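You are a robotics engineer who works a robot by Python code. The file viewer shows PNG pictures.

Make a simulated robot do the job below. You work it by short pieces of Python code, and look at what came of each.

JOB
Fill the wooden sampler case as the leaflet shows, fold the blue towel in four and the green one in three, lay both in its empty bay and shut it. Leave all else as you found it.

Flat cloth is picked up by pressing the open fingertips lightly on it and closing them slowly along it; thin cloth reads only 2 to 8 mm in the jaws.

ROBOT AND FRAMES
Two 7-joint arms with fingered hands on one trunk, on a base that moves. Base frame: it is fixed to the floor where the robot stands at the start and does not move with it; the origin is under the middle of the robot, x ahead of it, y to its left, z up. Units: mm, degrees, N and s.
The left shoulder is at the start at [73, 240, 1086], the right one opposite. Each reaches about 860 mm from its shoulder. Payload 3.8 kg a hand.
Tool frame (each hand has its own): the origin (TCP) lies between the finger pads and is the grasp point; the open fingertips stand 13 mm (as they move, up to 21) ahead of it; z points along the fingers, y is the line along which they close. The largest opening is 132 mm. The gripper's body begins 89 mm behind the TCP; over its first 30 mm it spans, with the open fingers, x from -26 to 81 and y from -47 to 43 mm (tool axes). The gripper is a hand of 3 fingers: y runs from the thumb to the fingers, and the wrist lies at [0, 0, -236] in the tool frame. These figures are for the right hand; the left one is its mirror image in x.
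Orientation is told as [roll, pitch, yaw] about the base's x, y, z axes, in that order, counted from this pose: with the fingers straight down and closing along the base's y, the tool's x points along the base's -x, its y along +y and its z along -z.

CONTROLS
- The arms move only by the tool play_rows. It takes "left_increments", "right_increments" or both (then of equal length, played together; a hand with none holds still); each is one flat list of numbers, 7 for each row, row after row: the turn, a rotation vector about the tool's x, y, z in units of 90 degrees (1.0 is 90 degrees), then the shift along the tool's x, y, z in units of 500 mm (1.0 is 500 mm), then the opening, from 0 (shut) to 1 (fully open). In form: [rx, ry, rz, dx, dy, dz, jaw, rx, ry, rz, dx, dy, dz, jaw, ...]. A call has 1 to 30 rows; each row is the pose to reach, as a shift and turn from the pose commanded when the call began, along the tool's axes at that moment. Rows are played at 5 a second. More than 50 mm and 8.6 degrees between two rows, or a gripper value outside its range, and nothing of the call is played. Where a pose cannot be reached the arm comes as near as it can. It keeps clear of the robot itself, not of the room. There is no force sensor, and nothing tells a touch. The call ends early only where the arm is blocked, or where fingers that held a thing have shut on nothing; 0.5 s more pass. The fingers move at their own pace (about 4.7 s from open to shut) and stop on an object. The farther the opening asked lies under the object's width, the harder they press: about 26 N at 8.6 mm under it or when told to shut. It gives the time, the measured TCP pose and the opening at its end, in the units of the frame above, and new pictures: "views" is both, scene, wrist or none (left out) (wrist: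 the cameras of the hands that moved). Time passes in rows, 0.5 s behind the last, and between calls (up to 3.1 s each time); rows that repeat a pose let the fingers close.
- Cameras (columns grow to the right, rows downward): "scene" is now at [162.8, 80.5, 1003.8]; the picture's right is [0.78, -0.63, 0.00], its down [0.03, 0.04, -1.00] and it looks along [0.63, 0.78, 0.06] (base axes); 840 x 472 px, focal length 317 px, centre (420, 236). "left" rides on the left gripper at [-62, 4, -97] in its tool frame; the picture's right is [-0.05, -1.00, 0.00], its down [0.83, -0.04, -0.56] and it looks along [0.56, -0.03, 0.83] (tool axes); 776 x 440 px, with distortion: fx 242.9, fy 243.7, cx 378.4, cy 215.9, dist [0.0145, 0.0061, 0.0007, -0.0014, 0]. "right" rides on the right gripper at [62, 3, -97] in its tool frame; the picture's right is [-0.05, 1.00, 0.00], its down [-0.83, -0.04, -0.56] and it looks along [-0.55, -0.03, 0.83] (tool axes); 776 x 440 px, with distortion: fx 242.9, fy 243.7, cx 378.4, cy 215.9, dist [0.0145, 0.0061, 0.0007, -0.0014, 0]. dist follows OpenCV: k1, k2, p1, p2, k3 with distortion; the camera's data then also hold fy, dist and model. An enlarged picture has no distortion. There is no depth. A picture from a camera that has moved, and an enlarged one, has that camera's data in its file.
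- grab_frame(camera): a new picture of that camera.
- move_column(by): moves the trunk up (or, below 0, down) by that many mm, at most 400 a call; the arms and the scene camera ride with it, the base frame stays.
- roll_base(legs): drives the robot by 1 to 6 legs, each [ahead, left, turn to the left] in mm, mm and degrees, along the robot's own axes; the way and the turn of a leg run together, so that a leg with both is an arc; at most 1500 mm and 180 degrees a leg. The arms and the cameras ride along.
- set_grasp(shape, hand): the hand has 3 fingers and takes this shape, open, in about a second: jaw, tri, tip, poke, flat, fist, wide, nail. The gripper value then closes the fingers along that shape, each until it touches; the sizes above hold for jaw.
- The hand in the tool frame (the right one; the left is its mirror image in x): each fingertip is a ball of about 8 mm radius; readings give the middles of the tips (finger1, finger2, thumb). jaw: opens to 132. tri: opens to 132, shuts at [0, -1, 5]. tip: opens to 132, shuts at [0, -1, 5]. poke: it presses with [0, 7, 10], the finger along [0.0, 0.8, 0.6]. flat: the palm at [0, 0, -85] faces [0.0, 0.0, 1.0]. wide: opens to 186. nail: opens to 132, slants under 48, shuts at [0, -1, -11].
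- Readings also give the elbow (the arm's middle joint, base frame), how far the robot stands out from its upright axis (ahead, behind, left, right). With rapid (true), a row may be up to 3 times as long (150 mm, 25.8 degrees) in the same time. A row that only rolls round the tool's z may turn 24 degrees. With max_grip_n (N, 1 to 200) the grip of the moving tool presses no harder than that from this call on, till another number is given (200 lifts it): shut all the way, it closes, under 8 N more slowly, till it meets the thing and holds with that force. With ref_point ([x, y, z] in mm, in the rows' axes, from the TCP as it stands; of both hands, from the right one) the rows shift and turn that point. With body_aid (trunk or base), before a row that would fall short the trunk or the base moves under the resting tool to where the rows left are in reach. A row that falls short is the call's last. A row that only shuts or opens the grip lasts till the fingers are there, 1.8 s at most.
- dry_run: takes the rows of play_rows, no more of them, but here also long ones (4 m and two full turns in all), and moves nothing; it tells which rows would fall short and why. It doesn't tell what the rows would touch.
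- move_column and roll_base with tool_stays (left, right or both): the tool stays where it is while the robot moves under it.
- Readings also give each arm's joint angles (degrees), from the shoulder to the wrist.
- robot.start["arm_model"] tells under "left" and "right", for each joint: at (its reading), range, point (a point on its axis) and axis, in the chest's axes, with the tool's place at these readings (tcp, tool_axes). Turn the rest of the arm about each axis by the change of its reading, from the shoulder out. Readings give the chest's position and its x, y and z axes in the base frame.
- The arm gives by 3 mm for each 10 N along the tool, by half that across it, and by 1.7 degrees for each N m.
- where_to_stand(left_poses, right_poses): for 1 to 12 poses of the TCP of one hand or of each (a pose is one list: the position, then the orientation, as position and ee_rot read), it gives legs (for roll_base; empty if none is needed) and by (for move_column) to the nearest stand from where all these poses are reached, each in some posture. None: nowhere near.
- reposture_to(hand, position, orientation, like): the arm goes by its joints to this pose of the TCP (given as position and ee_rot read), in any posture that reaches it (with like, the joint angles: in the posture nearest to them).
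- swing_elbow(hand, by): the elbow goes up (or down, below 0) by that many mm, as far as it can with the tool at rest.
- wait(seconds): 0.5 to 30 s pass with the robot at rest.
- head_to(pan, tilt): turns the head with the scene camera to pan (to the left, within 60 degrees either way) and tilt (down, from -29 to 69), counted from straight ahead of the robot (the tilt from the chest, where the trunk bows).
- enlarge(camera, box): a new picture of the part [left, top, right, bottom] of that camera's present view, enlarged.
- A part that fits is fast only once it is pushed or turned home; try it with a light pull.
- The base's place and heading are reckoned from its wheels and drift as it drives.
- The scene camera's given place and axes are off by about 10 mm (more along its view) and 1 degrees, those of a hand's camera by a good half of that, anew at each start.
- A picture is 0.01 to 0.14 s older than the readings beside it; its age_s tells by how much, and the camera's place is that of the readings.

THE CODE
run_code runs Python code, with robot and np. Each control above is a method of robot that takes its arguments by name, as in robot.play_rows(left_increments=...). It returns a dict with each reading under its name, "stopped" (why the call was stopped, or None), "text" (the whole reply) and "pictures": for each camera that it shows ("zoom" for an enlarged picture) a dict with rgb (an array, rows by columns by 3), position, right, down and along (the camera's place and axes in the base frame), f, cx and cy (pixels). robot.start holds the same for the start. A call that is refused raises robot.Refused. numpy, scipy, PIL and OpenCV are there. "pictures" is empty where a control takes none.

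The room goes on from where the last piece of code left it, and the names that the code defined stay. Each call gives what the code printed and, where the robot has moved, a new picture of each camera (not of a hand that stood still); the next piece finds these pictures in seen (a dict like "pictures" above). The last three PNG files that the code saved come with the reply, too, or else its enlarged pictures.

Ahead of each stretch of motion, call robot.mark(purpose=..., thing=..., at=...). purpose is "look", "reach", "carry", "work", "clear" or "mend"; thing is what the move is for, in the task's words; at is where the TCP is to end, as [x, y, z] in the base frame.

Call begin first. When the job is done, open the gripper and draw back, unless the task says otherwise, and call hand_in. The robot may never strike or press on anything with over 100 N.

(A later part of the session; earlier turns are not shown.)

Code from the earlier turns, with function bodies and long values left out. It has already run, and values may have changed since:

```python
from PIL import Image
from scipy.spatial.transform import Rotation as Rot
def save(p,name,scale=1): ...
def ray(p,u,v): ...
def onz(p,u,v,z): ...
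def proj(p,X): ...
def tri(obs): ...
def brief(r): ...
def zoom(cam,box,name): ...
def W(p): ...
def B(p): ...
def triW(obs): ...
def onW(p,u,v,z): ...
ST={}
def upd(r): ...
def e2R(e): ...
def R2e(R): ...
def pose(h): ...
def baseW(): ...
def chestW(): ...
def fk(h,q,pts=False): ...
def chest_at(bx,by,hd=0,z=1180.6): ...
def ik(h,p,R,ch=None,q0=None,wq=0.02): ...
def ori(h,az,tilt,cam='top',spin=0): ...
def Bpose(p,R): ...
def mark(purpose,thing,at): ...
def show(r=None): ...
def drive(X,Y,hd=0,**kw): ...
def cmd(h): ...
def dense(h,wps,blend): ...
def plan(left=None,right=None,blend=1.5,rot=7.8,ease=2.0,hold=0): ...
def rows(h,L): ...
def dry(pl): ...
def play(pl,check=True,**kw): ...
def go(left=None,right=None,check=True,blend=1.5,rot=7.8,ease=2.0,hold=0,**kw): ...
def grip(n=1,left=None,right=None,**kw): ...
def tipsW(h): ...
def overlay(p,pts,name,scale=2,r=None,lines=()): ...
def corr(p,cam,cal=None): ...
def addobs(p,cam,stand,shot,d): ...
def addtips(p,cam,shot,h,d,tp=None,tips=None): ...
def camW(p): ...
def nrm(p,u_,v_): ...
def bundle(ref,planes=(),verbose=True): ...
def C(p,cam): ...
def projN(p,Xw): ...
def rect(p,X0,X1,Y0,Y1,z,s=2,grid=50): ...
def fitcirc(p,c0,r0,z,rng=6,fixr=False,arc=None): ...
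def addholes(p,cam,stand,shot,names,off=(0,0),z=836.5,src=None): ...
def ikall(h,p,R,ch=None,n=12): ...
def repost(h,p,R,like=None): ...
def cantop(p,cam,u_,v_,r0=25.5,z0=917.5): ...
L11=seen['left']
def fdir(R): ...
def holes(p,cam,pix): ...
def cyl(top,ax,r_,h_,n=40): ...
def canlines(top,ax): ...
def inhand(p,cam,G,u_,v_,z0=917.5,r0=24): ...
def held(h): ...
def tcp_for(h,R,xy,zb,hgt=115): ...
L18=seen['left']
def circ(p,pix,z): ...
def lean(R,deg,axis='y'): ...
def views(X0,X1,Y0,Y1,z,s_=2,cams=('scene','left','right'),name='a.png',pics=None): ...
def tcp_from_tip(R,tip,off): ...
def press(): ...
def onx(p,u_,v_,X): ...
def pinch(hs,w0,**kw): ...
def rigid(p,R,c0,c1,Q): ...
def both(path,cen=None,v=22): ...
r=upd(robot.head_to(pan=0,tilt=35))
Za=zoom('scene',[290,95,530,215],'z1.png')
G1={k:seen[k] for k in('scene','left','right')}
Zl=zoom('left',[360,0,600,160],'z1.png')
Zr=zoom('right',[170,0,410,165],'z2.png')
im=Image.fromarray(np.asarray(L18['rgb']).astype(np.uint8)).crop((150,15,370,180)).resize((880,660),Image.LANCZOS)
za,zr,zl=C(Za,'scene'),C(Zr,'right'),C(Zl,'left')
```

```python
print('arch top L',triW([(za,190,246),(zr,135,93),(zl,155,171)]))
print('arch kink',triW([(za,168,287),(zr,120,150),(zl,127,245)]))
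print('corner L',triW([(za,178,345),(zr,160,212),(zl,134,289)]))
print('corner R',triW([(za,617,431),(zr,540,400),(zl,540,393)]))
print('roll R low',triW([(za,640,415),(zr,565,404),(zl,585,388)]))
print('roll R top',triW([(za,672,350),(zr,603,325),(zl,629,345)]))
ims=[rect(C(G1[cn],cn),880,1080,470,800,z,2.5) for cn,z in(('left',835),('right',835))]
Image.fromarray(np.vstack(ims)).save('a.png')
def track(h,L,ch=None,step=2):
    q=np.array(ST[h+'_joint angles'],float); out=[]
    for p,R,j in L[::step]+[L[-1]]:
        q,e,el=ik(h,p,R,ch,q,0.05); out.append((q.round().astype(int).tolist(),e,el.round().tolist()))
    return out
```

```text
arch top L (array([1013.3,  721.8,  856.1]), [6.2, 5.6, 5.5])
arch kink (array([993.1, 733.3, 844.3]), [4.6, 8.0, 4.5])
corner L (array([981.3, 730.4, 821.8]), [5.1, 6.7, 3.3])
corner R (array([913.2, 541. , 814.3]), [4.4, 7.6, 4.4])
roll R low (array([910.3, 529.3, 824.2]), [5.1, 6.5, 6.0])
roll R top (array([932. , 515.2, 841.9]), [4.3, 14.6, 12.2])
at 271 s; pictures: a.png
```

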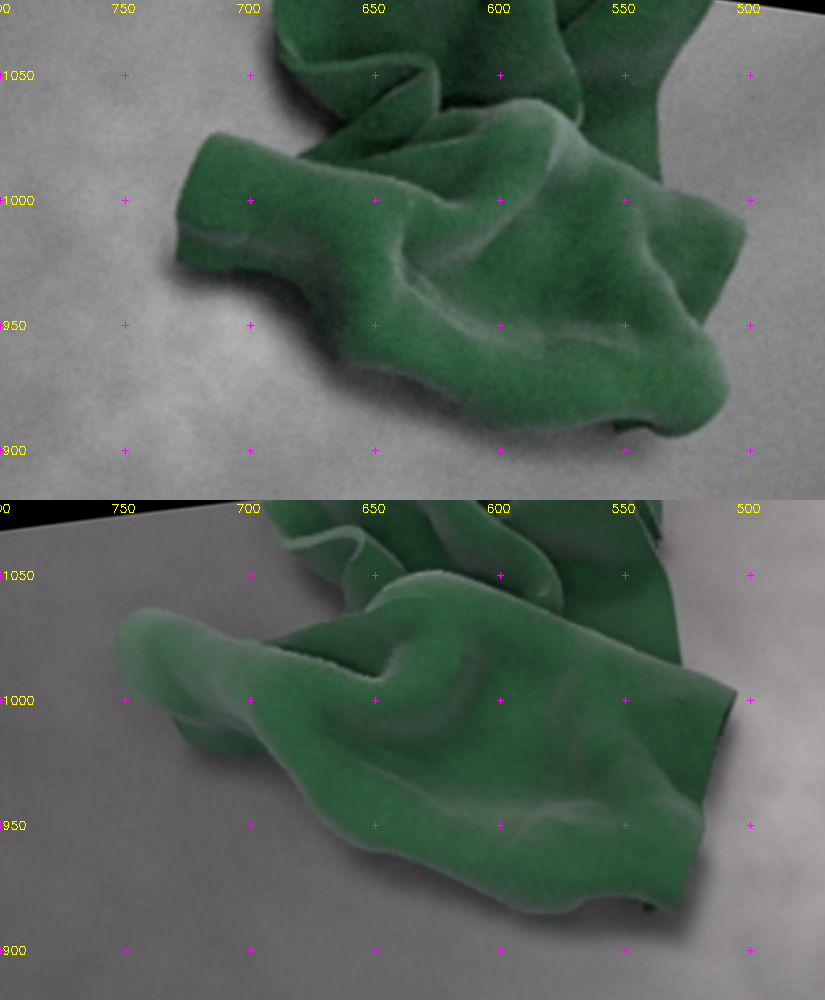

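```python
def leanax(R,deg,az):
    a=np.radians(az); return Rot.from_rotvec(np.radians(deg)*np.array([np.sin(a),-np.cos(a),0])).as_matrix()@R
RLg=leanax(ori('left',73,0),24,-17); RRg=leanax(ori('right',-107,0),10,-17)
preL=np.array([982,712,890.]); preR=np.array([928,546,885.])
mark('reach','the green towel: its two near corners',preR)
pl=plan(left=[(preL+[-35,10,55],RLg,62),(preL,RLg,62,25)],right=[(preR+[-25,-10,55],RRg,58),(preR,RRg,58,25)])
for h in pl:
    for o in track(h,pl[h],step=6): print(h,o)
dry(pl)
```

```text
left ([94, 65, -79, 113, -115, 67, -21], 0.0, [574.0, 1053.0, 1247.0])
left ([91, 55, -77, 99, -112, 68, 2], 0.0, [603.0, 1016.0, 1220.0])
left ([88, 46, -74, 81, -108, 68, 23], 0.0, [625.0, 975.0, 1191.0])
left ([85, 32, -72, 54, -105, 62, 26], 0.0, [641.0, 907.0, 1147.0])
left ([85, 30, -72, 52, -105, 61, 25], 0.0, [641.0, 901.0, 1145.0])
right ([143, 41, -146, 111, 73, -20, -172], 0.2, [549.0, 342.0, 1430.0])
right ([131, 37, -131, 96, 95, -40, -153], 0.0, [591.0, 353.0, 1378.0])
right ([119, 31, -122, 73, 113, -55, -131], 0.0, [623.0, 374.0, 1315.0])
right ([105, 19, -116, 44, 119, -62, -124], 0.1, [642.0, 413.0, 1218.0])
right ([103, 19, -113, 42, 117, -63, -124], 0.0, [642.0, 415.0, 1209.0])
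20 rows: every row is in reach
at 271 s; pictures: scene
```

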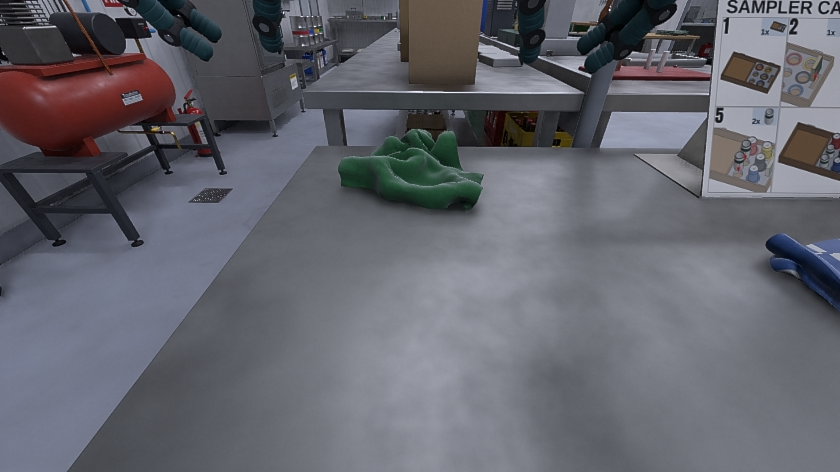

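```python
r=play(pl,False); show(r)
```

```text
left [981.9 712.1 889.8] z [0.39, -0.12, -0.91] y [-0.87, 0.27, -0.41] w 60.7 q [84, 30, -71, 52, -106, 62, 25] elb [ 640.6  902.6 1140.8]
right [927.7 546.1 884.5] z [0.16, -0.05, -0.99] y [-0.94, 0.29, -0.17] w 56.4 q [104, 18, -117, 42, 120, -62, -125] elb [ 642.4  419.5 1213. ]
base [297.  614.3  -0.7] chest [ 280.1  616.8 1180.6] t 275.7
at 276 s; pictures: scene, right, left
```

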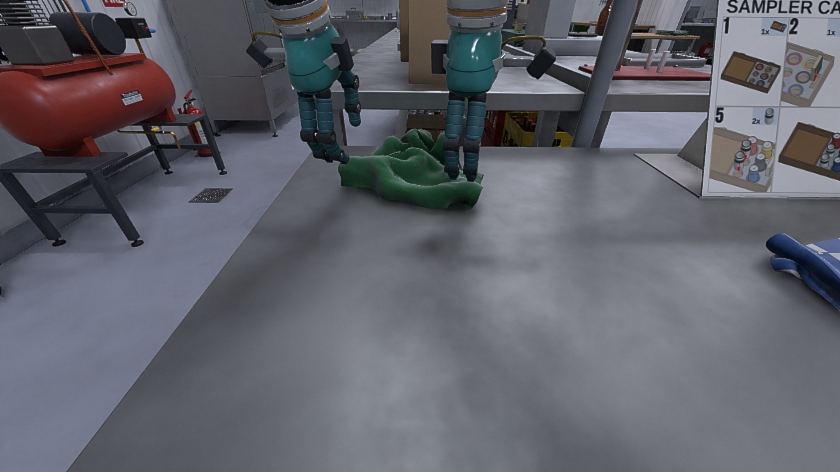

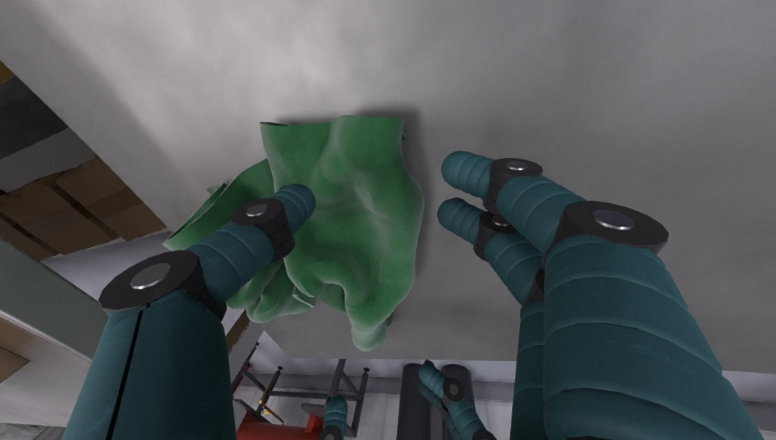

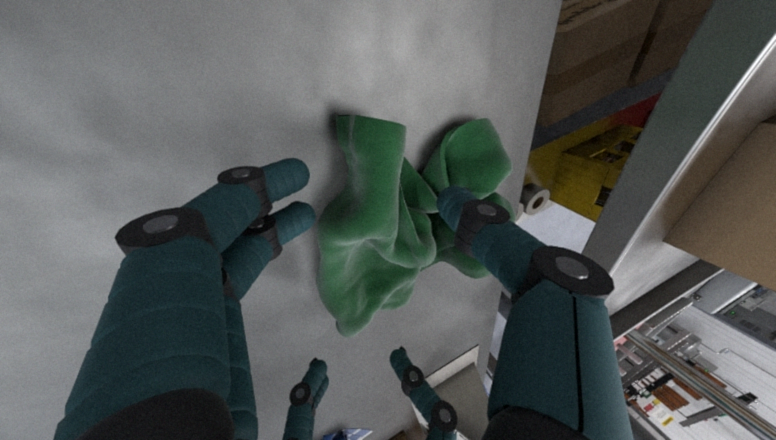

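```python
ll,rr_=C(seen['left'],'left'),C(seen['right'],'right')
print('L corner',triW([(ll,336,115),(zl,134,289)]),'arch far',triW([(ll,406,126),(zl,155,171)]),'kink',triW([(ll,352,115),(zl,127,245)]))
print('R low',triW([(rr_,404,118),(zr,565,404)]),'R corner',triW([(rr_,405,137),(zr,540,400)]),'far fold',triW([(rr_,261,122),(zr,647,211)]),'ridge',triW([(rr_,342,116),(zr,603,325)]))
gL=np.array([1000,704,836.]); gR=np.array([927,544,824.])
r=go(left=[(gL,RLg,60,15)],right=[(gR,RRg,48,15)])
print(press(),tipsW('left'),tipsW('right'))
```

```text
L corner (array([1004.8,  720.3,  768.6]), [0.1, 0.1]) arch far (array([1045.9,  706.2,  807.9]), [2.7, 2.7]) kink (array([1009.1,  726.2,  805.6]), [0.7, 0.7])
R low (array([915.7, 529.5, 826.2]), [2.1, 2.1]) R corner (array([924.6, 548.2, 793.4]), [2.0, 2.0]) far fold (array([1011.3,  503.8,  818.3]), [2.8, 2.8]) ridge (array([890.3, 499.2, 982.2]), [1.2, 1.2])
7 rows: every row is in reach
left [999.8 704.4 836.6] z [0.39, -0.12, -0.91] y [-0.87, 0.27, -0.41] w 60.4 q [83, 20, -70, 33, -105, 55, 14] elb [ 638.5  848.6 1113.9]
right [926.6 544.3 824.1] z [0.16, -0.05, -0.99] y [-0.94, 0.29, -0.17] w 47.9 q [97, 14, -116, 34, 118, -60, -127] elb [ 638.8  430.5 1162.9]
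base [297.  614.3  -0.7] chest [ 280.2  616.9 1180.6] t 277.6
{'left': [-0.2, 0.4, 0.6], 'right': [-0.4, 0.3, 0.1]} [array([972.7, 725.5, 816.1]), array([964.9, 702.2, 816.9]), array([1035.6,  693.3,  848.5])] [array([894.2, 542.3, 814.5]), array([900.6, 564.7, 813.8]), array([958.8, 533.9, 824.9])]
at 278 s; pictures: scene, right, left
```

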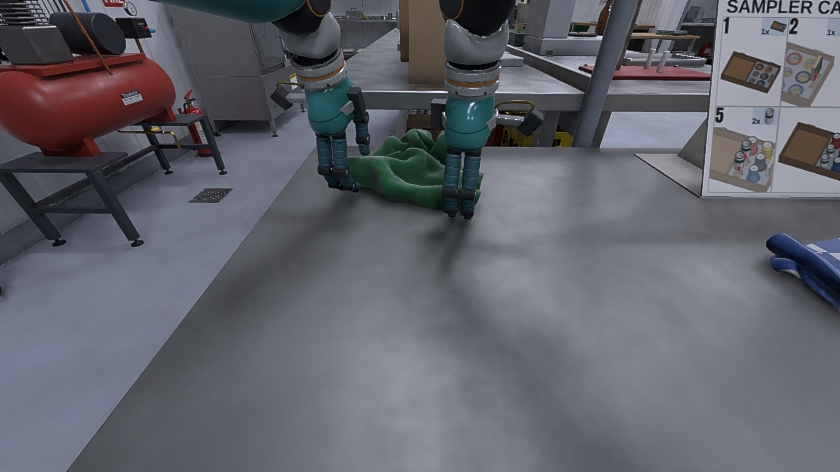

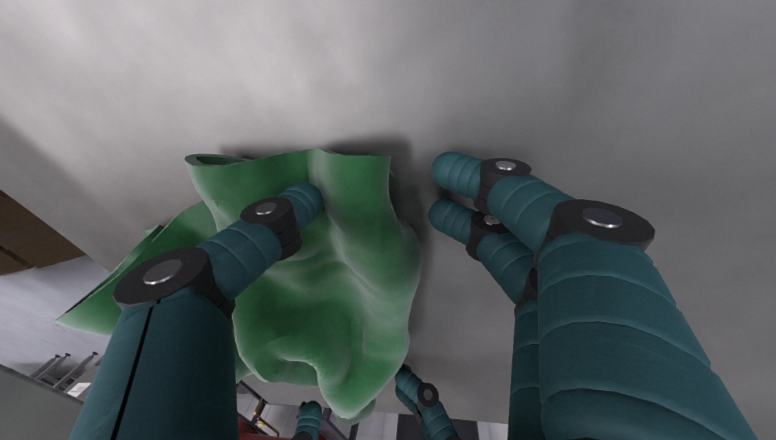

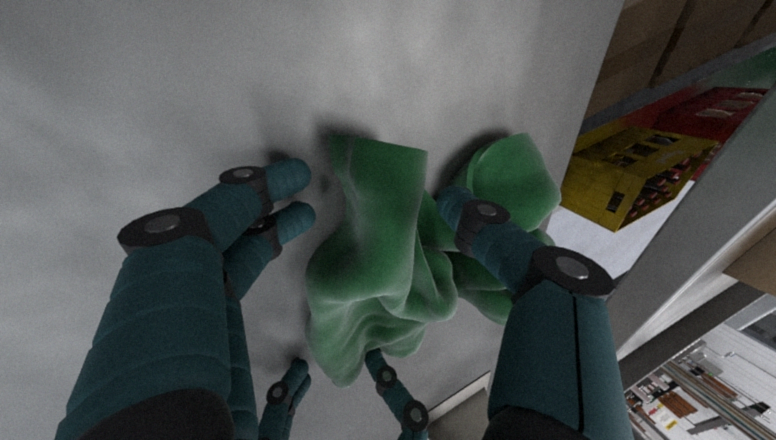

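```python
ws=[(54,44),(48,40),(42,35),(36,30),(30,25),(24,20),(18,16),(0,0),(0,0),(0,0)]
pl={'left':[(gL,RLg,a/132) for a,b_ in ws],'right':[(gR+np.array([4,-1,-2])*min(1,(i+1)/5),RRg,b_/132) for i,(a,b_) in enumerate(ws)]}
r=play(pl,False,max_grip_n=26); show(r); print(ST['left_fingertips'],ST['right_fingertips'])
```

```text
left [999.8 704.4 836.7] z [0.39, -0.12, -0.91] y [-0.87, 0.27, -0.41] w 12.5 q [83, 20, -70, 33, -105, 55, 14] elb [ 639.3  848.5 1113.9]
right [930.4 543.4 822.4] z [0.16, -0.05, -0.99] y [-0.94, 0.29, -0.17] w 10.2 q [96, 12, -115, 30, 118, -61, -129] elb [ 636.9  436.1 1156. ]
base [297.  614.3  -0.7] chest [ 280.2  616.9 1180.6] t 281.0
[[-12.8, 10.6, 2.3], [11.8, 9.4, 2.2], [0.1, -7.2, -0.1]] [[12.7, 9.1, 4.8], [-11.8, 9.9, 3.1], [0.2, -8.0, 1.2]]
at 281 s; pictures: scene, right, left
```

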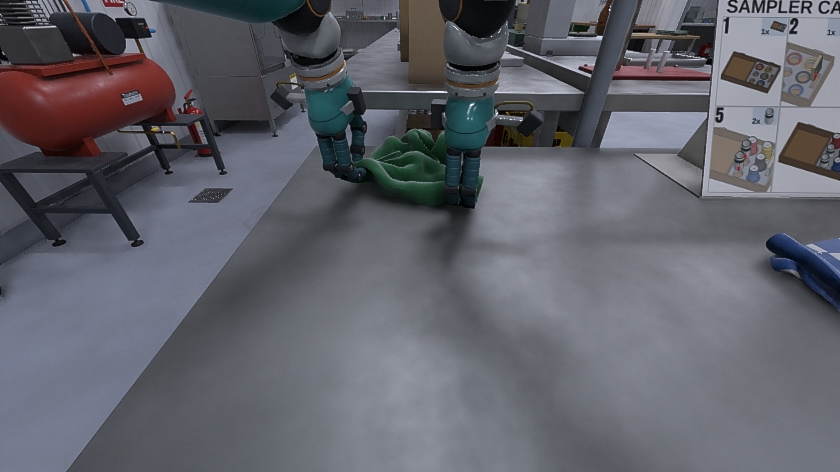

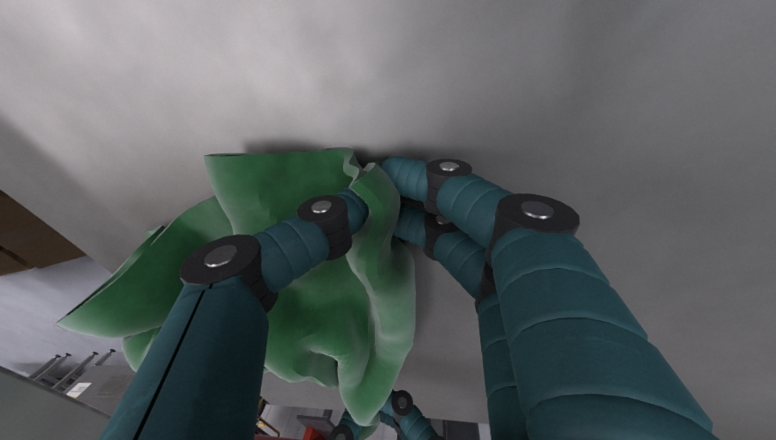

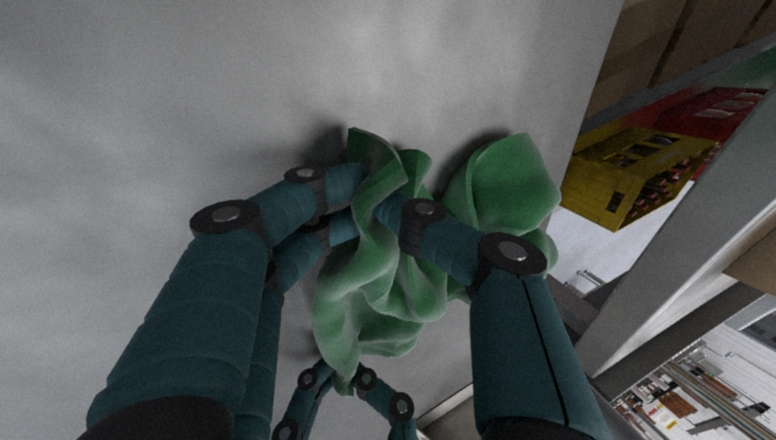

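```python
mark('work','the green towel: spread it',[860,520,1060])
RLh=lean(ori('left',90,0),-30); RRh=lean(ori('right',-90,0),-30)
r=go(left=[(gL+[-15,2,45],None,0,18),([870,722,1045],RLh,0,25)],right=[(cmd('right')[0]+[-5,-2,50],None,0,18),([868,522,1050],RRh,0,25)])
```

```text
13 rows: every row is in reach
left [ 868.   719.7 1046.1] z [0.5, -0.0, -0.87] y [-0.87, 0.0, -0.5] w 11.9 q [94, 50, -68, 99, -112, 83, 70] elb [ 618.6  987.9 1226.1]
right [ 867.4  524.5 1050.7] z [0.5, 0.01, -0.87] y [-0.87, -0.0, -0.5] w 8.9 q [133, 44, -123, 97, 97, -45, -105] elb [ 576.4  321.9 1393.2]
base [297.  614.3  -0.7] chest [ 280.5  616.6 1180.4] t 284.1
at 284 s; pictures: scene, right, left
```

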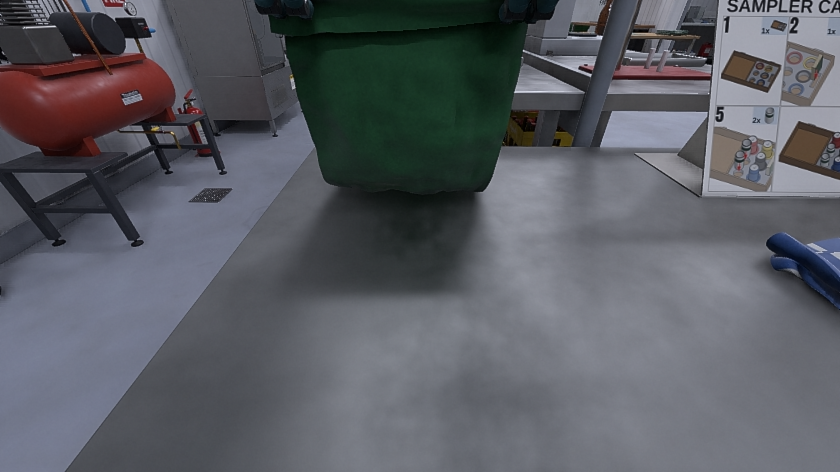

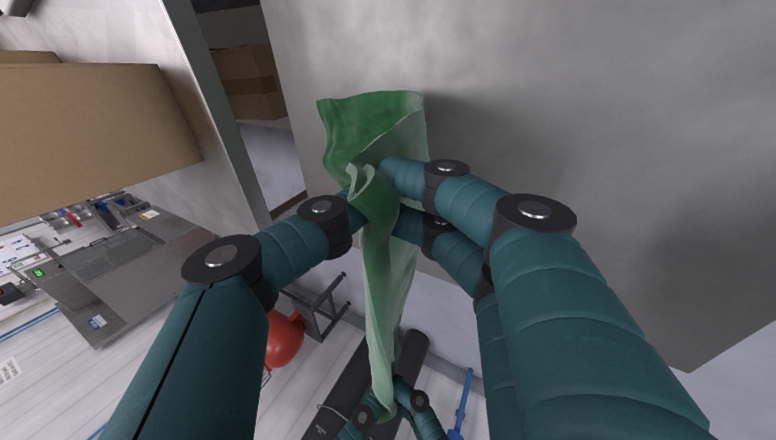

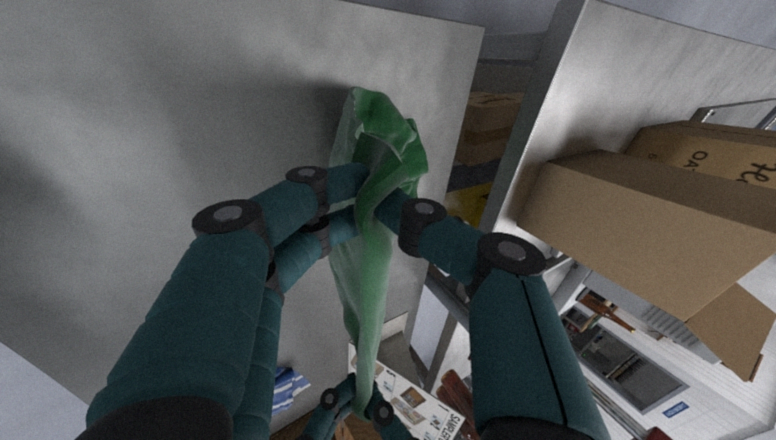

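```python
RLh2=lean(ori('left',90,0),-55); RRh2=lean(ori('right',-90,0),-55)
pl=plan(left=[([900,717,1130],lean(ori('left',90,0),-42),0,22),([930,717,1225],RLh2,0,22)],right=[([900,525,1135],lean(ori('right',-90,0),-42),0,22),([930,525,1230],RRh2,0,22)])
for h in pl:
    for o in track(h,pl[h],step=6): print(h,o)
if dry(pl):
    r=play(pl,False); r=upd(robot.head_to(pan=0,tilt=18)); show(r); print(press())
```

```text
left ([94, 51, -69, 99, -112, 83, 70], 0.0, [617.0, 988.0, 1231.0])
left ([103, 52, -68, 98, -119, 82, 70], 0.0, [611.0, 983.0, 1275.0])
left ([107, 53, -68, 95, -123, 80, 69], 0.0, [607.0, 979.0, 1297.0])
right ([132, 45, -120, 97, 94, -48, -104], 0.0, [578.0, 314.0, 1387.0])
right ([138, 48, -117, 95, 83, -50, -99], 0.0, [553.0, 306.0, 1416.0])
right ([139, 49, -114, 93, 77, -52, -99], 0.0, [546.0, 302.0, 1423.0])
11 rows: every row is in reach
left [ 930.   717.1 1225.5] z [0.82, -0.0, -0.57] y [-0.57, -0.0, -0.82] w 9.2 q [105, 52, -65, 95, -124, 81, 68] elb [ 609.2  978.8 1289.9]
right [ 929.9  525.4 1229.6] z [0.82, 0.0, -0.57] y [-0.57, -0.0, -0.82] w 8.2 q [143, 47, -121, 93, 80, -47, -97] elb [ 535.9  316.  1437.9]
base [297.  614.3  -0.7] chest [ 280.2  617.3 1180.8] t 289.4
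{'left': [0.0, 0.1, 0.5], 'right': [-0.1, 0.4, -0.4]}
at 289 s; pictures: scene, right, left
```

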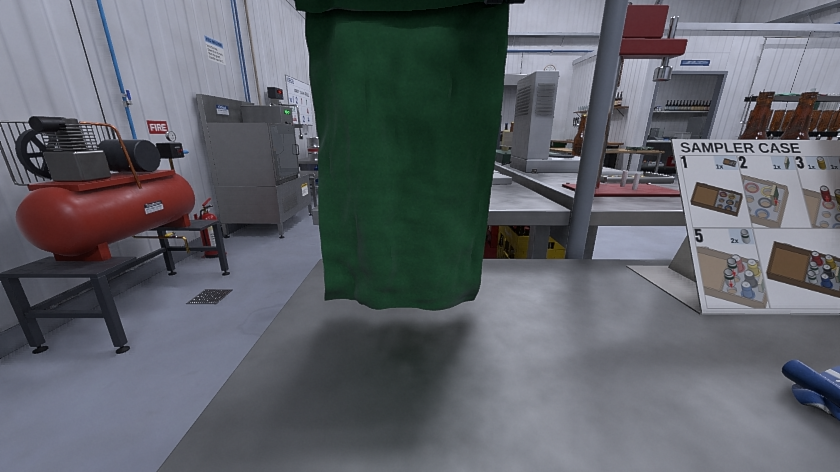

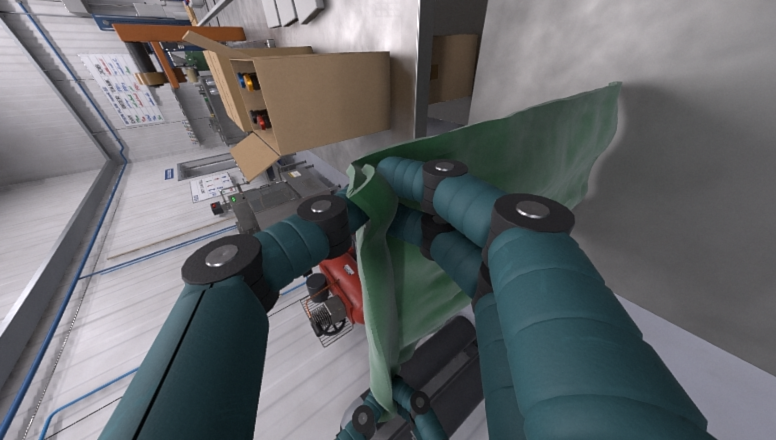

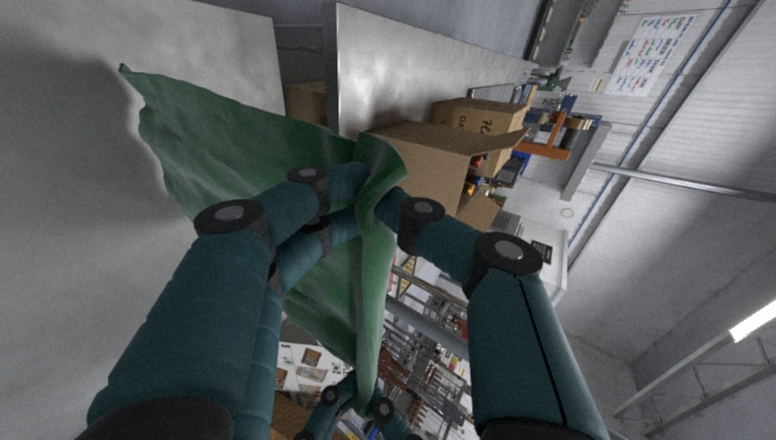

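```python
s,ll,rr_=C(seen['scene'],'scene'),C(seen['left'],'left'),C(seen['right'],'right')
print('BL',triW([(s,325,300),(ll,121,67)]),'BR',triW([(s,475,300),(rr_,621,83)]))
for n,(u_,v_) in dict(flapL=(297,10),flapM=(400,11),flapR=(510,3),mL=(310,80),mR=(503,80),bm=(400,309)).items(): print(n,onx(s,u_,v_,925))
Za=zoom('left',[300,110,460,270],'z1.png'); Zb=zoom('right',[300,130,460,270],'z2.png'); Zc=zoom('left',[300,300,440,430],'z3.png')
```

```text
BL (array([956.7, 746. , 838.1]), [3.0, 3.0]) BR (array([969.5, 522.6, 828.6]), [4.7, 4.7])
flapL [ 925.   739.1 1201.7]
flapM [ 925.   629.6 1202.3]
flapR [ 925.   511.1 1211.4]
mL [ 925.   732.2 1134.1]
mR [ 925.   512.2 1136.2]
bm [925.  635.  838.8]
at 293 s; pictures: z1.png, z2.png, z3.png
```

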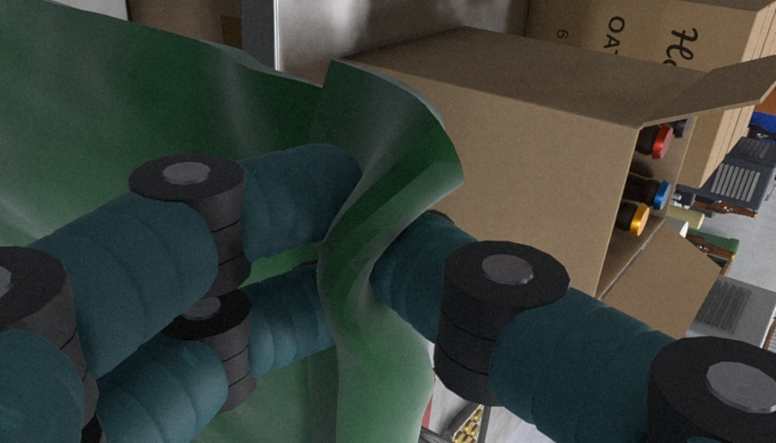

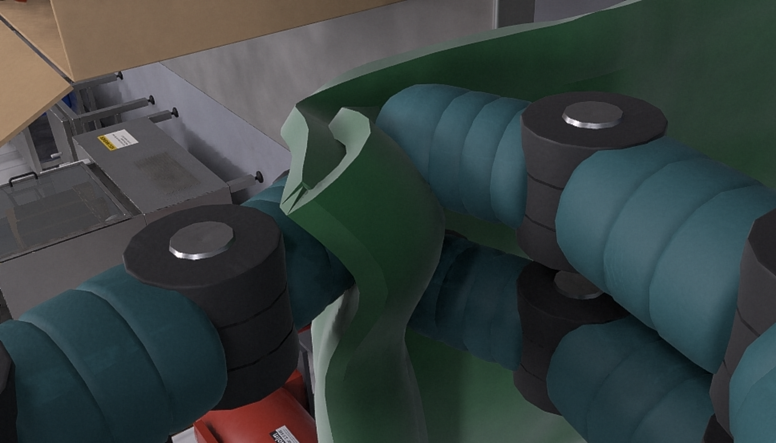

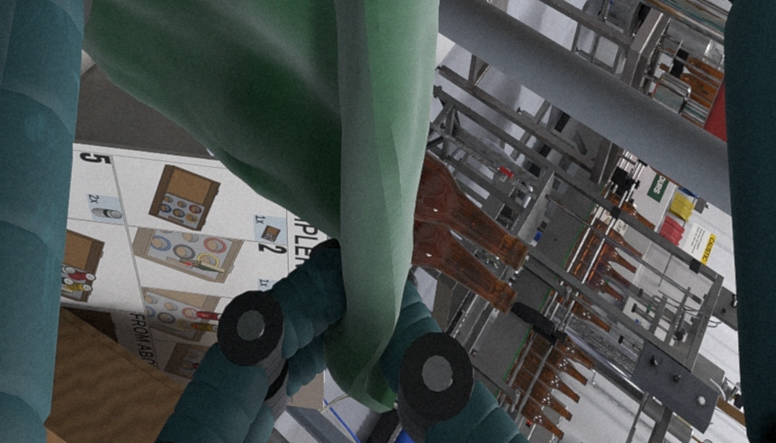

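```python
def gpath(pth,yl,yr,dzl=-4,RLb=None,RRb=None,w=None):
    RLb=ori('left',90,0) if RLb is None else RLb; RRb=ori('right',-90,0) if RRb is None else RRb
    return dict(left=[([X,yl,z+dzl],lean(RLb,-t),w,v) for X,z,t,v in pth],right=[([X,yr,z],lean(RRb,-t),w,v) for X,z,t,v in pth])
pth=[(1015,1229,55,25),(995,1203,52,16),(800,1025,25,20),(640,872,-12,18),(606,842,-22,12),(608,826,-22,6)]
pl=plan(**gpath(pth,717,525),blend=1.0)
for h in pl:
    for o in track(h,pl[h],step=8): print(h,o)
mark('work','the green towel: lay it flat',[608,525,826])
if dry(pl):
    r=upd(robot.head_to(pan=0,tilt=42))
    r=play(pl,False); show(r); print(press())
```

```text
left ([106, 52, -66, 94, -124, 80, 68], 0.0, [610.0, 976.0, 1292.0])
left ([103, 48, -68, 85, -120, 77, 63], 0.0, [622.0, 960.0, 1272.0])
left ([97, 53, -71, 105, -110, 84, 75], 0.0, [612.0, 995.0, 1247.0])
left ([90, 52, -74, 113, -98, 85, 80], 0.0, [611.0, 1004.0, 1209.0])
left ([80, 48, -78, 110, -87, 83, 78], 0.0, [610.0, 1000.0, 1148.0])
left ([75, 45, -81, 105, -84, 82, 74], 0.0, [608.0, 992.0, 1117.0])
right ([140, 48, -117, 92, 79, -49, -99], 0.0, [543.0, 311.0, 1428.0])
right ([132, 44, -114, 83, 85, -50, -108], 0.0, [577.0, 320.0, 1391.0])
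right ([130, 49, -114, 103, 88, -54, -99], 0.0, [574.0, 293.0, 1384.0])
right ([121, 48, -112, 111, 99, -56, -100], 0.0, [595.0, 285.0, 1345.0])
right ([106, 44, -110, 109, 111, -58, -108], 0.0, [623.0, 287.0, 1266.0])
right ([99, 41, -109, 104, 114, -60, -112], 0.0, [631.0, 291.0, 1219.0])
40 rows: every row is in reach
left [607.6 716.2 822.6] z [-0.37, -0.0, -0.93] y [-0.93, 0.0, 0.37] w 8.2 q [71, 44, -75, 105, -87, 86, 74] elb [ 599.7  995.3 1098.1]
right [608.2 524.7 825.9] z [-0.38, 0.0, -0.93] y [-0.93, -0.0, 0.38] w 7.6 q [104, 38, -117, 103, 121, -54, -117] elb [ 632.7  311.9 1244.9]
base [297.  614.3  -0.7] chest [ 279.3  616.9 1181.4] t 303.3
{'left': [-0.4, -0.8, 0.6], 'right': [0.2, -0.3, -0.1]}
at 303 s; pictures: scene, right, left
```

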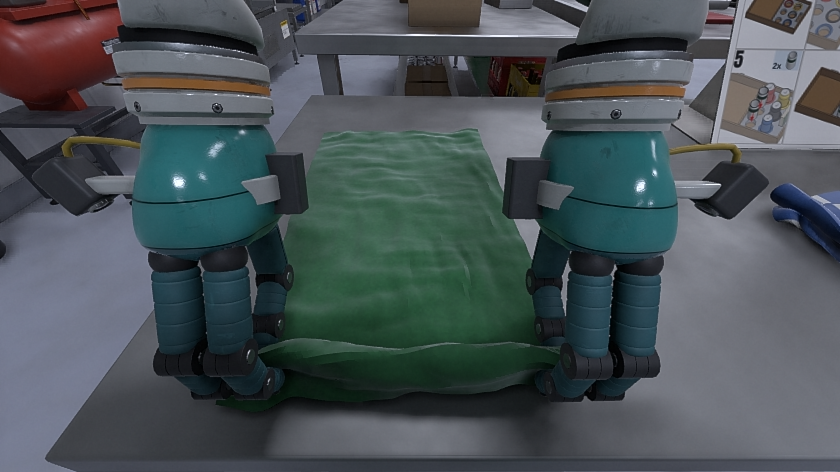

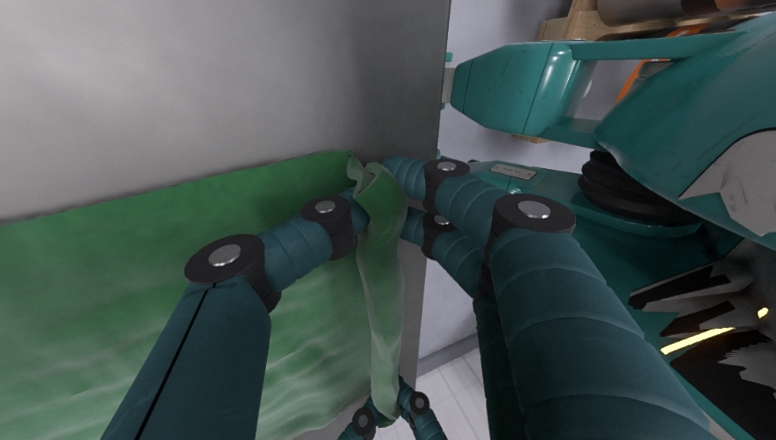

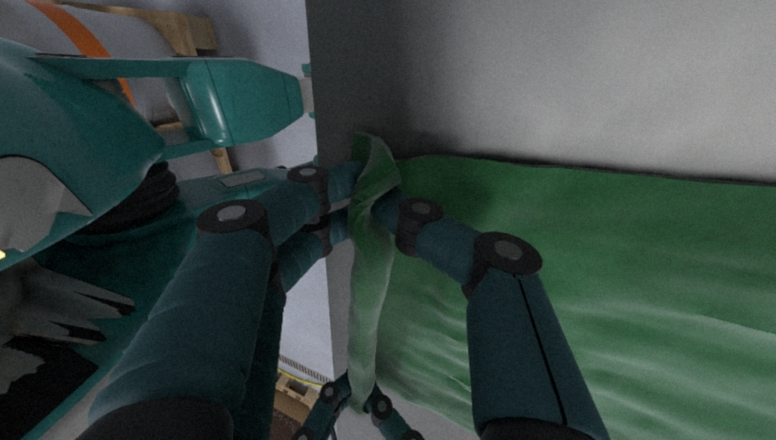

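```python
mark('clear','the green towel',[800,520,920])
r=grip(1,left=42,right=42)
(pL,RLc),(pR,RRc)=cmd('left'),cmd('right')
r=go(left=[(pL+[8,0,45],None,44,15),([790,722,930],ori('left',90,0),44,30)],right=[(pR+[8,0,45],None,44,15),([790,520,930],ori('right',-90,0),44,30)])
```

```text
{'left': (43.2, [[-12.0, 28.8, 4.7], [12.0, 29.5, 5.2], [0.1, -29.3, 2.6]]), 'right': (43.2, [[12.0, 29.8, 5.0], [-12.4, 29.1, 5.4], [0.6, -28.5, 3.1]])}
12 rows: every row is in reach
left [790.2 722.7 930. ] z [0.0, -0.0, -1.0] y [-1.0, -0.0, -0.0] w 43.9 q [85, 44, -70, 89, -93, 89, 62] elb [ 625.3  972.9 1173.1]
right [789.4 520.5 929.7] z [0.0, 0.0, -1.0] y [-1.0, -0.0, -0.0] w 44.2 q [115, 41, -114, 87, 117, -60, -124] elb [ 619.9  315.8 1303.9]
base [297.  614.3  -0.7] chest [ 280.2  617.2 1180.7] t 307.6
at 308 s; pictures: scene, right, left
```

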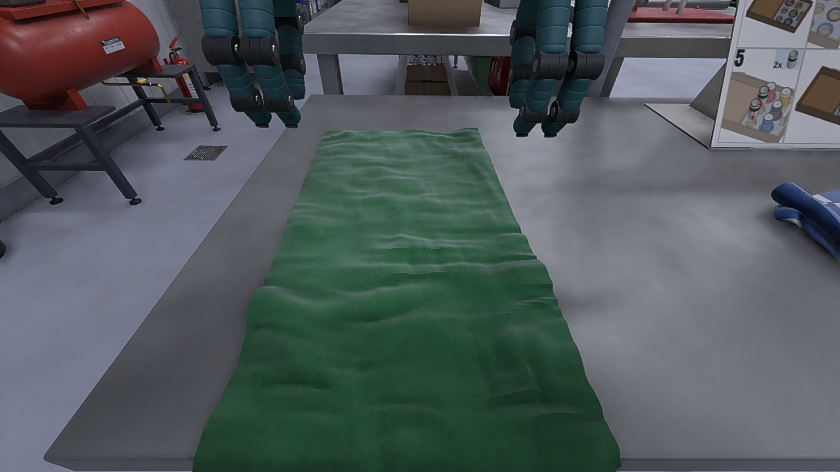

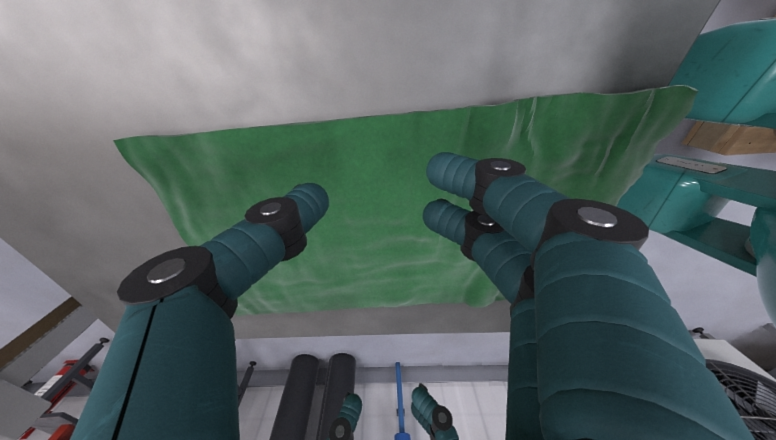

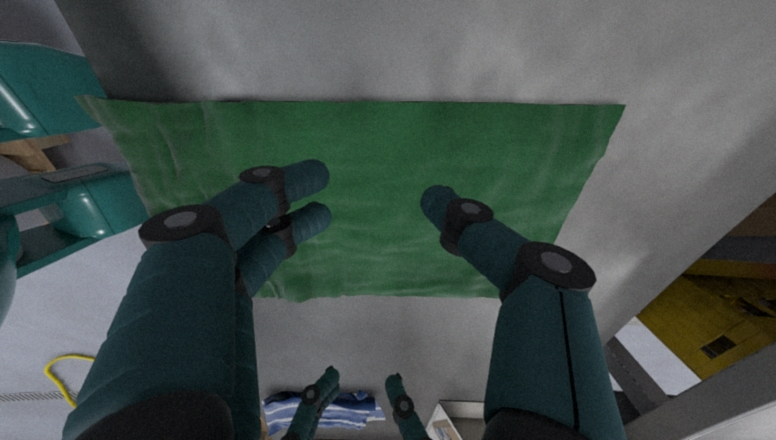

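```python
s,ll,rr_=C(seen['scene'],'scene'),C(seen['left'],'left'),C(seen['right'],'right')
print('far L',onW(ll,625,105,801),onW(s,324,132,806),'near L',onW(ll,75,96,799))
print('far R',onW(rr_,115,141,806),onW(s,478,128,806),'near R',onW(rr_,698,90,803))
print('left edge',onW(ll,450,102,801),'right edge',onW(rr_,300,122,806))
a=rect(s,500,1080,440,820,806,1.6); b1=rect(ll,500,1080,440,820,801,1.6); b2=rect(rr_,500,1080,440,820,806,1.6)
Image.fromarray(np.hstack([b1,a,b2])).save('a.png')
```

```text
far L [1007.9  751.4  801. ] [1016.7  760.8  806. ] near L [541.5 736.7 799. ]
far R [1020.9  521.3  806. ] [1033.5  504.   806. ] near R [543.4 509.7 803. ]
left edge [857.1 749.  801. ] right edge [856.6 512.7 806. ]
at 308 s; pictures: a.png
```

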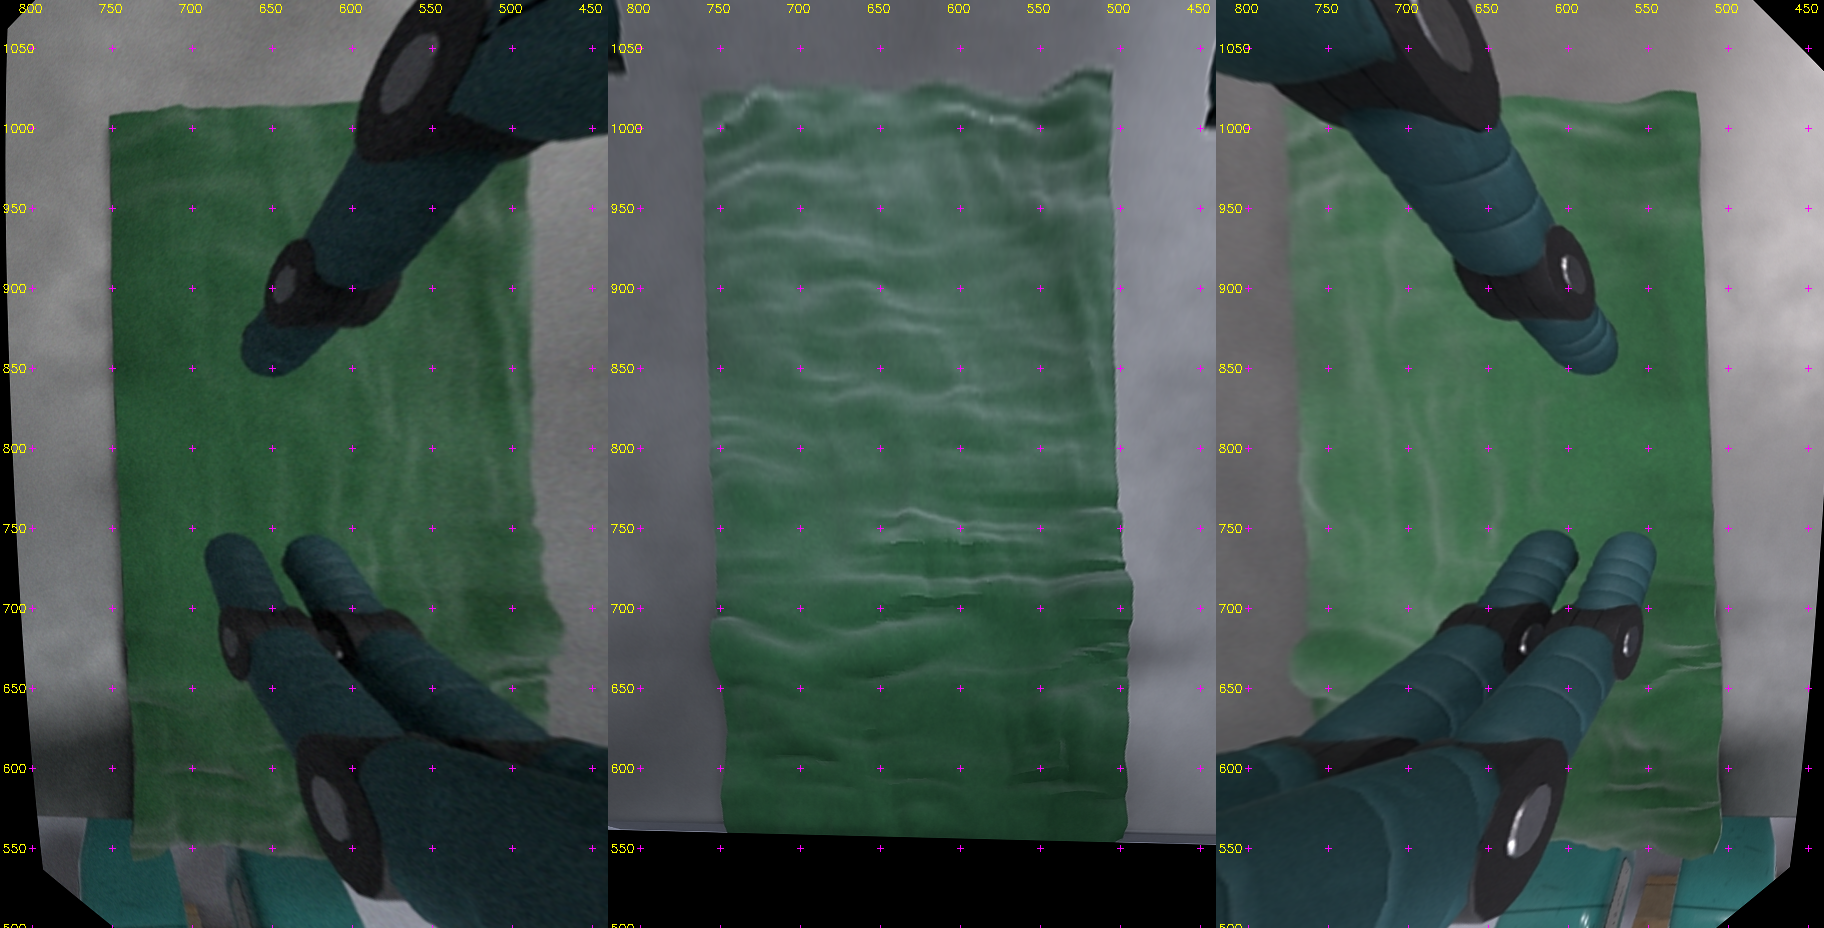

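```python
RLz=lean(ori('left',90,0),1.5); RRz=lean(ori('right',-90,0),1.5)
zL=np.array([851,726,812.5]); zR=np.array([860,536,817.5])
mark('reach','the green towel: far third line',zR)
r=go(left=[(zL+[-4,0,35],RLz,44,30),(zL,RLz,44,8)],right=[(zR+[-4,0,35],RRz,44,30),(zR,RRz,44,8)],blend=1.0)
print(press(),tipsW('left'),tipsW('right'))
```

```text
10 rows: every row is in reach
left [851.  726.4 814.3] z [-0.02, -0.0, -1.0] y [-1.0, -0.0, 0.02] w 43.9 q [79, 31, -74, 60, -98, 79, 46] elb [ 632.1  913.7 1114.9]
right [860.2 535.7 819.5] z [-0.02, 0.0, -1.0] y [-1.0, 0.0, 0.02] w 44.2 q [97, 23, -111, 51, 117, -63, -140] elb [ 643.8  381.1 1184. ]
base [297.  614.3  -0.7] chest [ 279.1  617.  1181.3] t 310.1
{'left': [-0.0, 0.4, 1.8], 'right': [0.2, -0.3, 2.0]} [array([822. , 738.3, 810.2]), array([821.4, 713.9, 810.9]), array([882.5, 726. , 810.2])] [array([829.9, 523.7, 814.7]), array([831. , 548.3, 814.7]), array([890.5, 535.9, 815.3])]
at 310 s; pictures: scene, right, left
```

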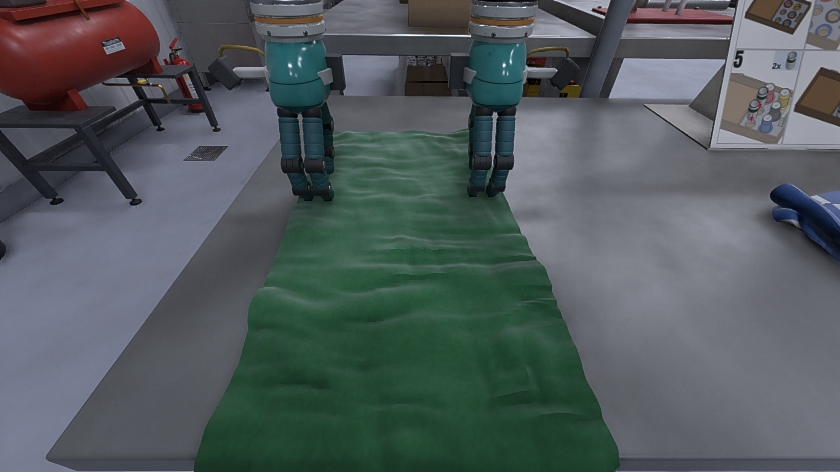

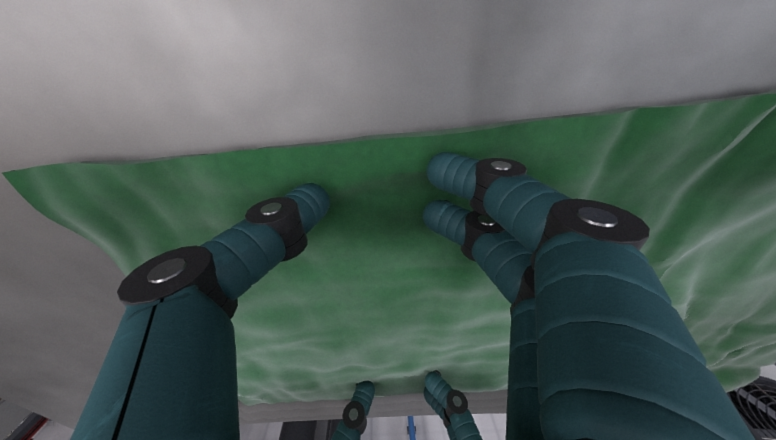

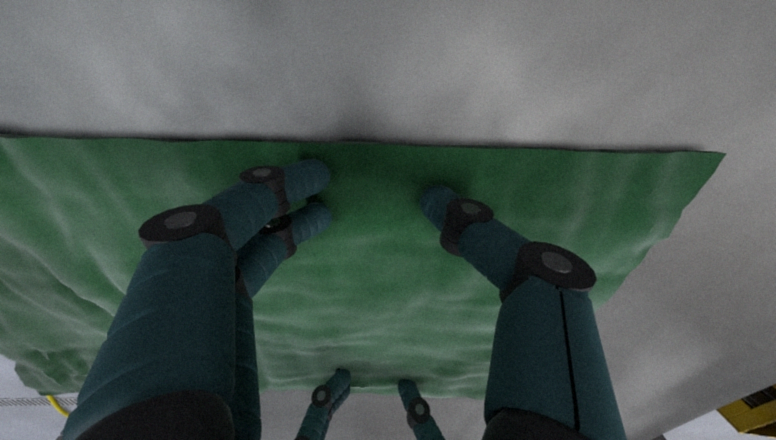

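```python
print(onW(C(seen['left'],'left'),726,153,801),onW(C(seen['right'],'right'),2,173,806))
mark('work','the green towel: fold in three',[650,536,835])
r=pinch(['left','right'],44)
```

```text
[1012.7  753.   801. ] [1021.4  518.4  806. ]
left [850.5 726.5 813.6] z [-0.02, 0.0, -1.0] y [-1.0, 0.0, 0.02] w 13.2 q [79, 31, -74, 60, -98, 79, 46] elb [ 632.   913.8 1114.1]
right [860.4 535.9 818.4] z [-0.02, 0.0, -1.0] y [-1.0, 0.0, 0.02] w 13.2 q [97, 23, -111, 51, 118, -63, -140] elb [ 643.5  381.1 1183. ]
base [297.  614.3  -0.7] chest [ 279.6  617.  1181.2] t 313.0
{'left': [-0.5, 0.5, 1.1], 'right': [0.4, -0.1, 0.9]} {'left': [[-11.6, 10.4, 3.3], [12.1, 9.4, 3.0], [0.3, -8.9, 1.5]], 'right': [[12.5, 10.4, 3.2], [-12.7, 10.9, 3.8], [0.4, -7.6, 0.4]]}
at 313 s; pictures: scene, right, left
```

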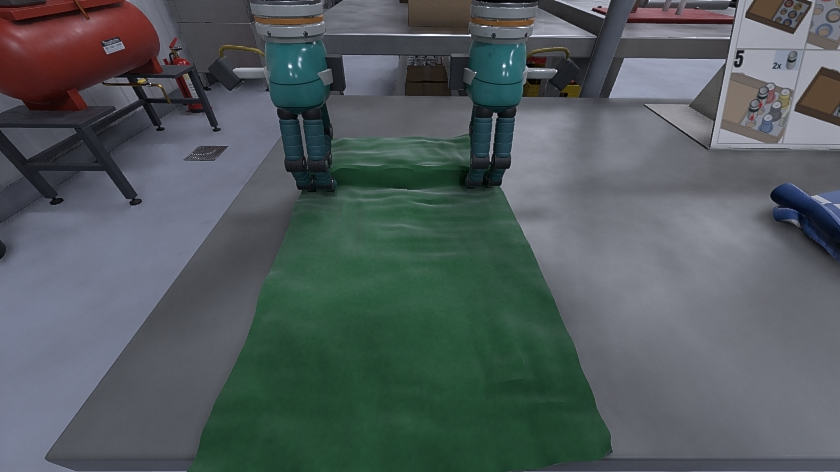

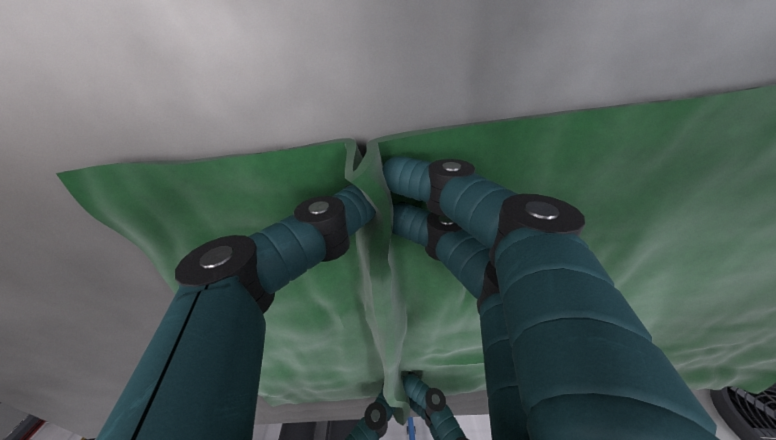

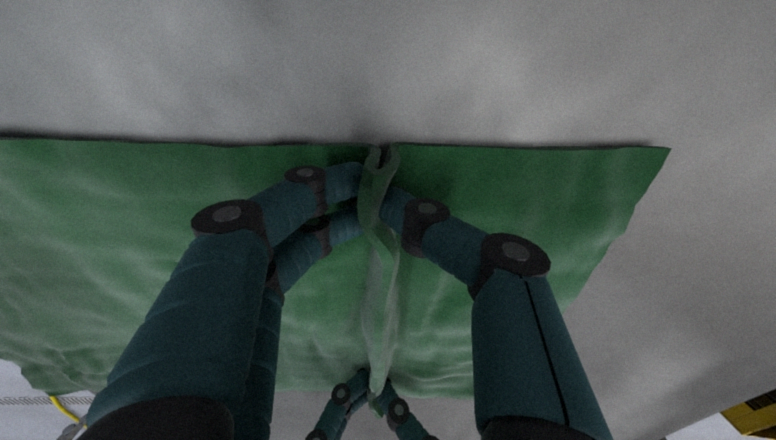

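```python
r=go(left=[(zL+[-3,0,35],None,0,14),([820,724,925],ori('left',90,0),0,18)],right=[(zR+[-3,0,35],None,0,14),([826,534,930],ori('right',-90,0),0,18)])
```

```text
10 rows: every row is in reach
left [819.7 724.1 925.4] z [-0.01, -0.0, -1.0] y [-1.0, -0.0, 0.01] w 10.9 q [86, 41, -70, 80, -93, 89, 56] elb [ 631.3  955.  1171.9]
right [826.1 534.6 929.8] z [-0.0, 0.0, -1.0] y [-1.0, -0.0, 0.0] w 11.9 q [112, 35, -111, 74, 119, -64, -130] elb [ 630.8  339.9 1283.1]
base [297.  614.3  -0.7] chest [ 280.1  617.3 1180.9] t 315.5
at 316 s; pictures: scene, right, left
```

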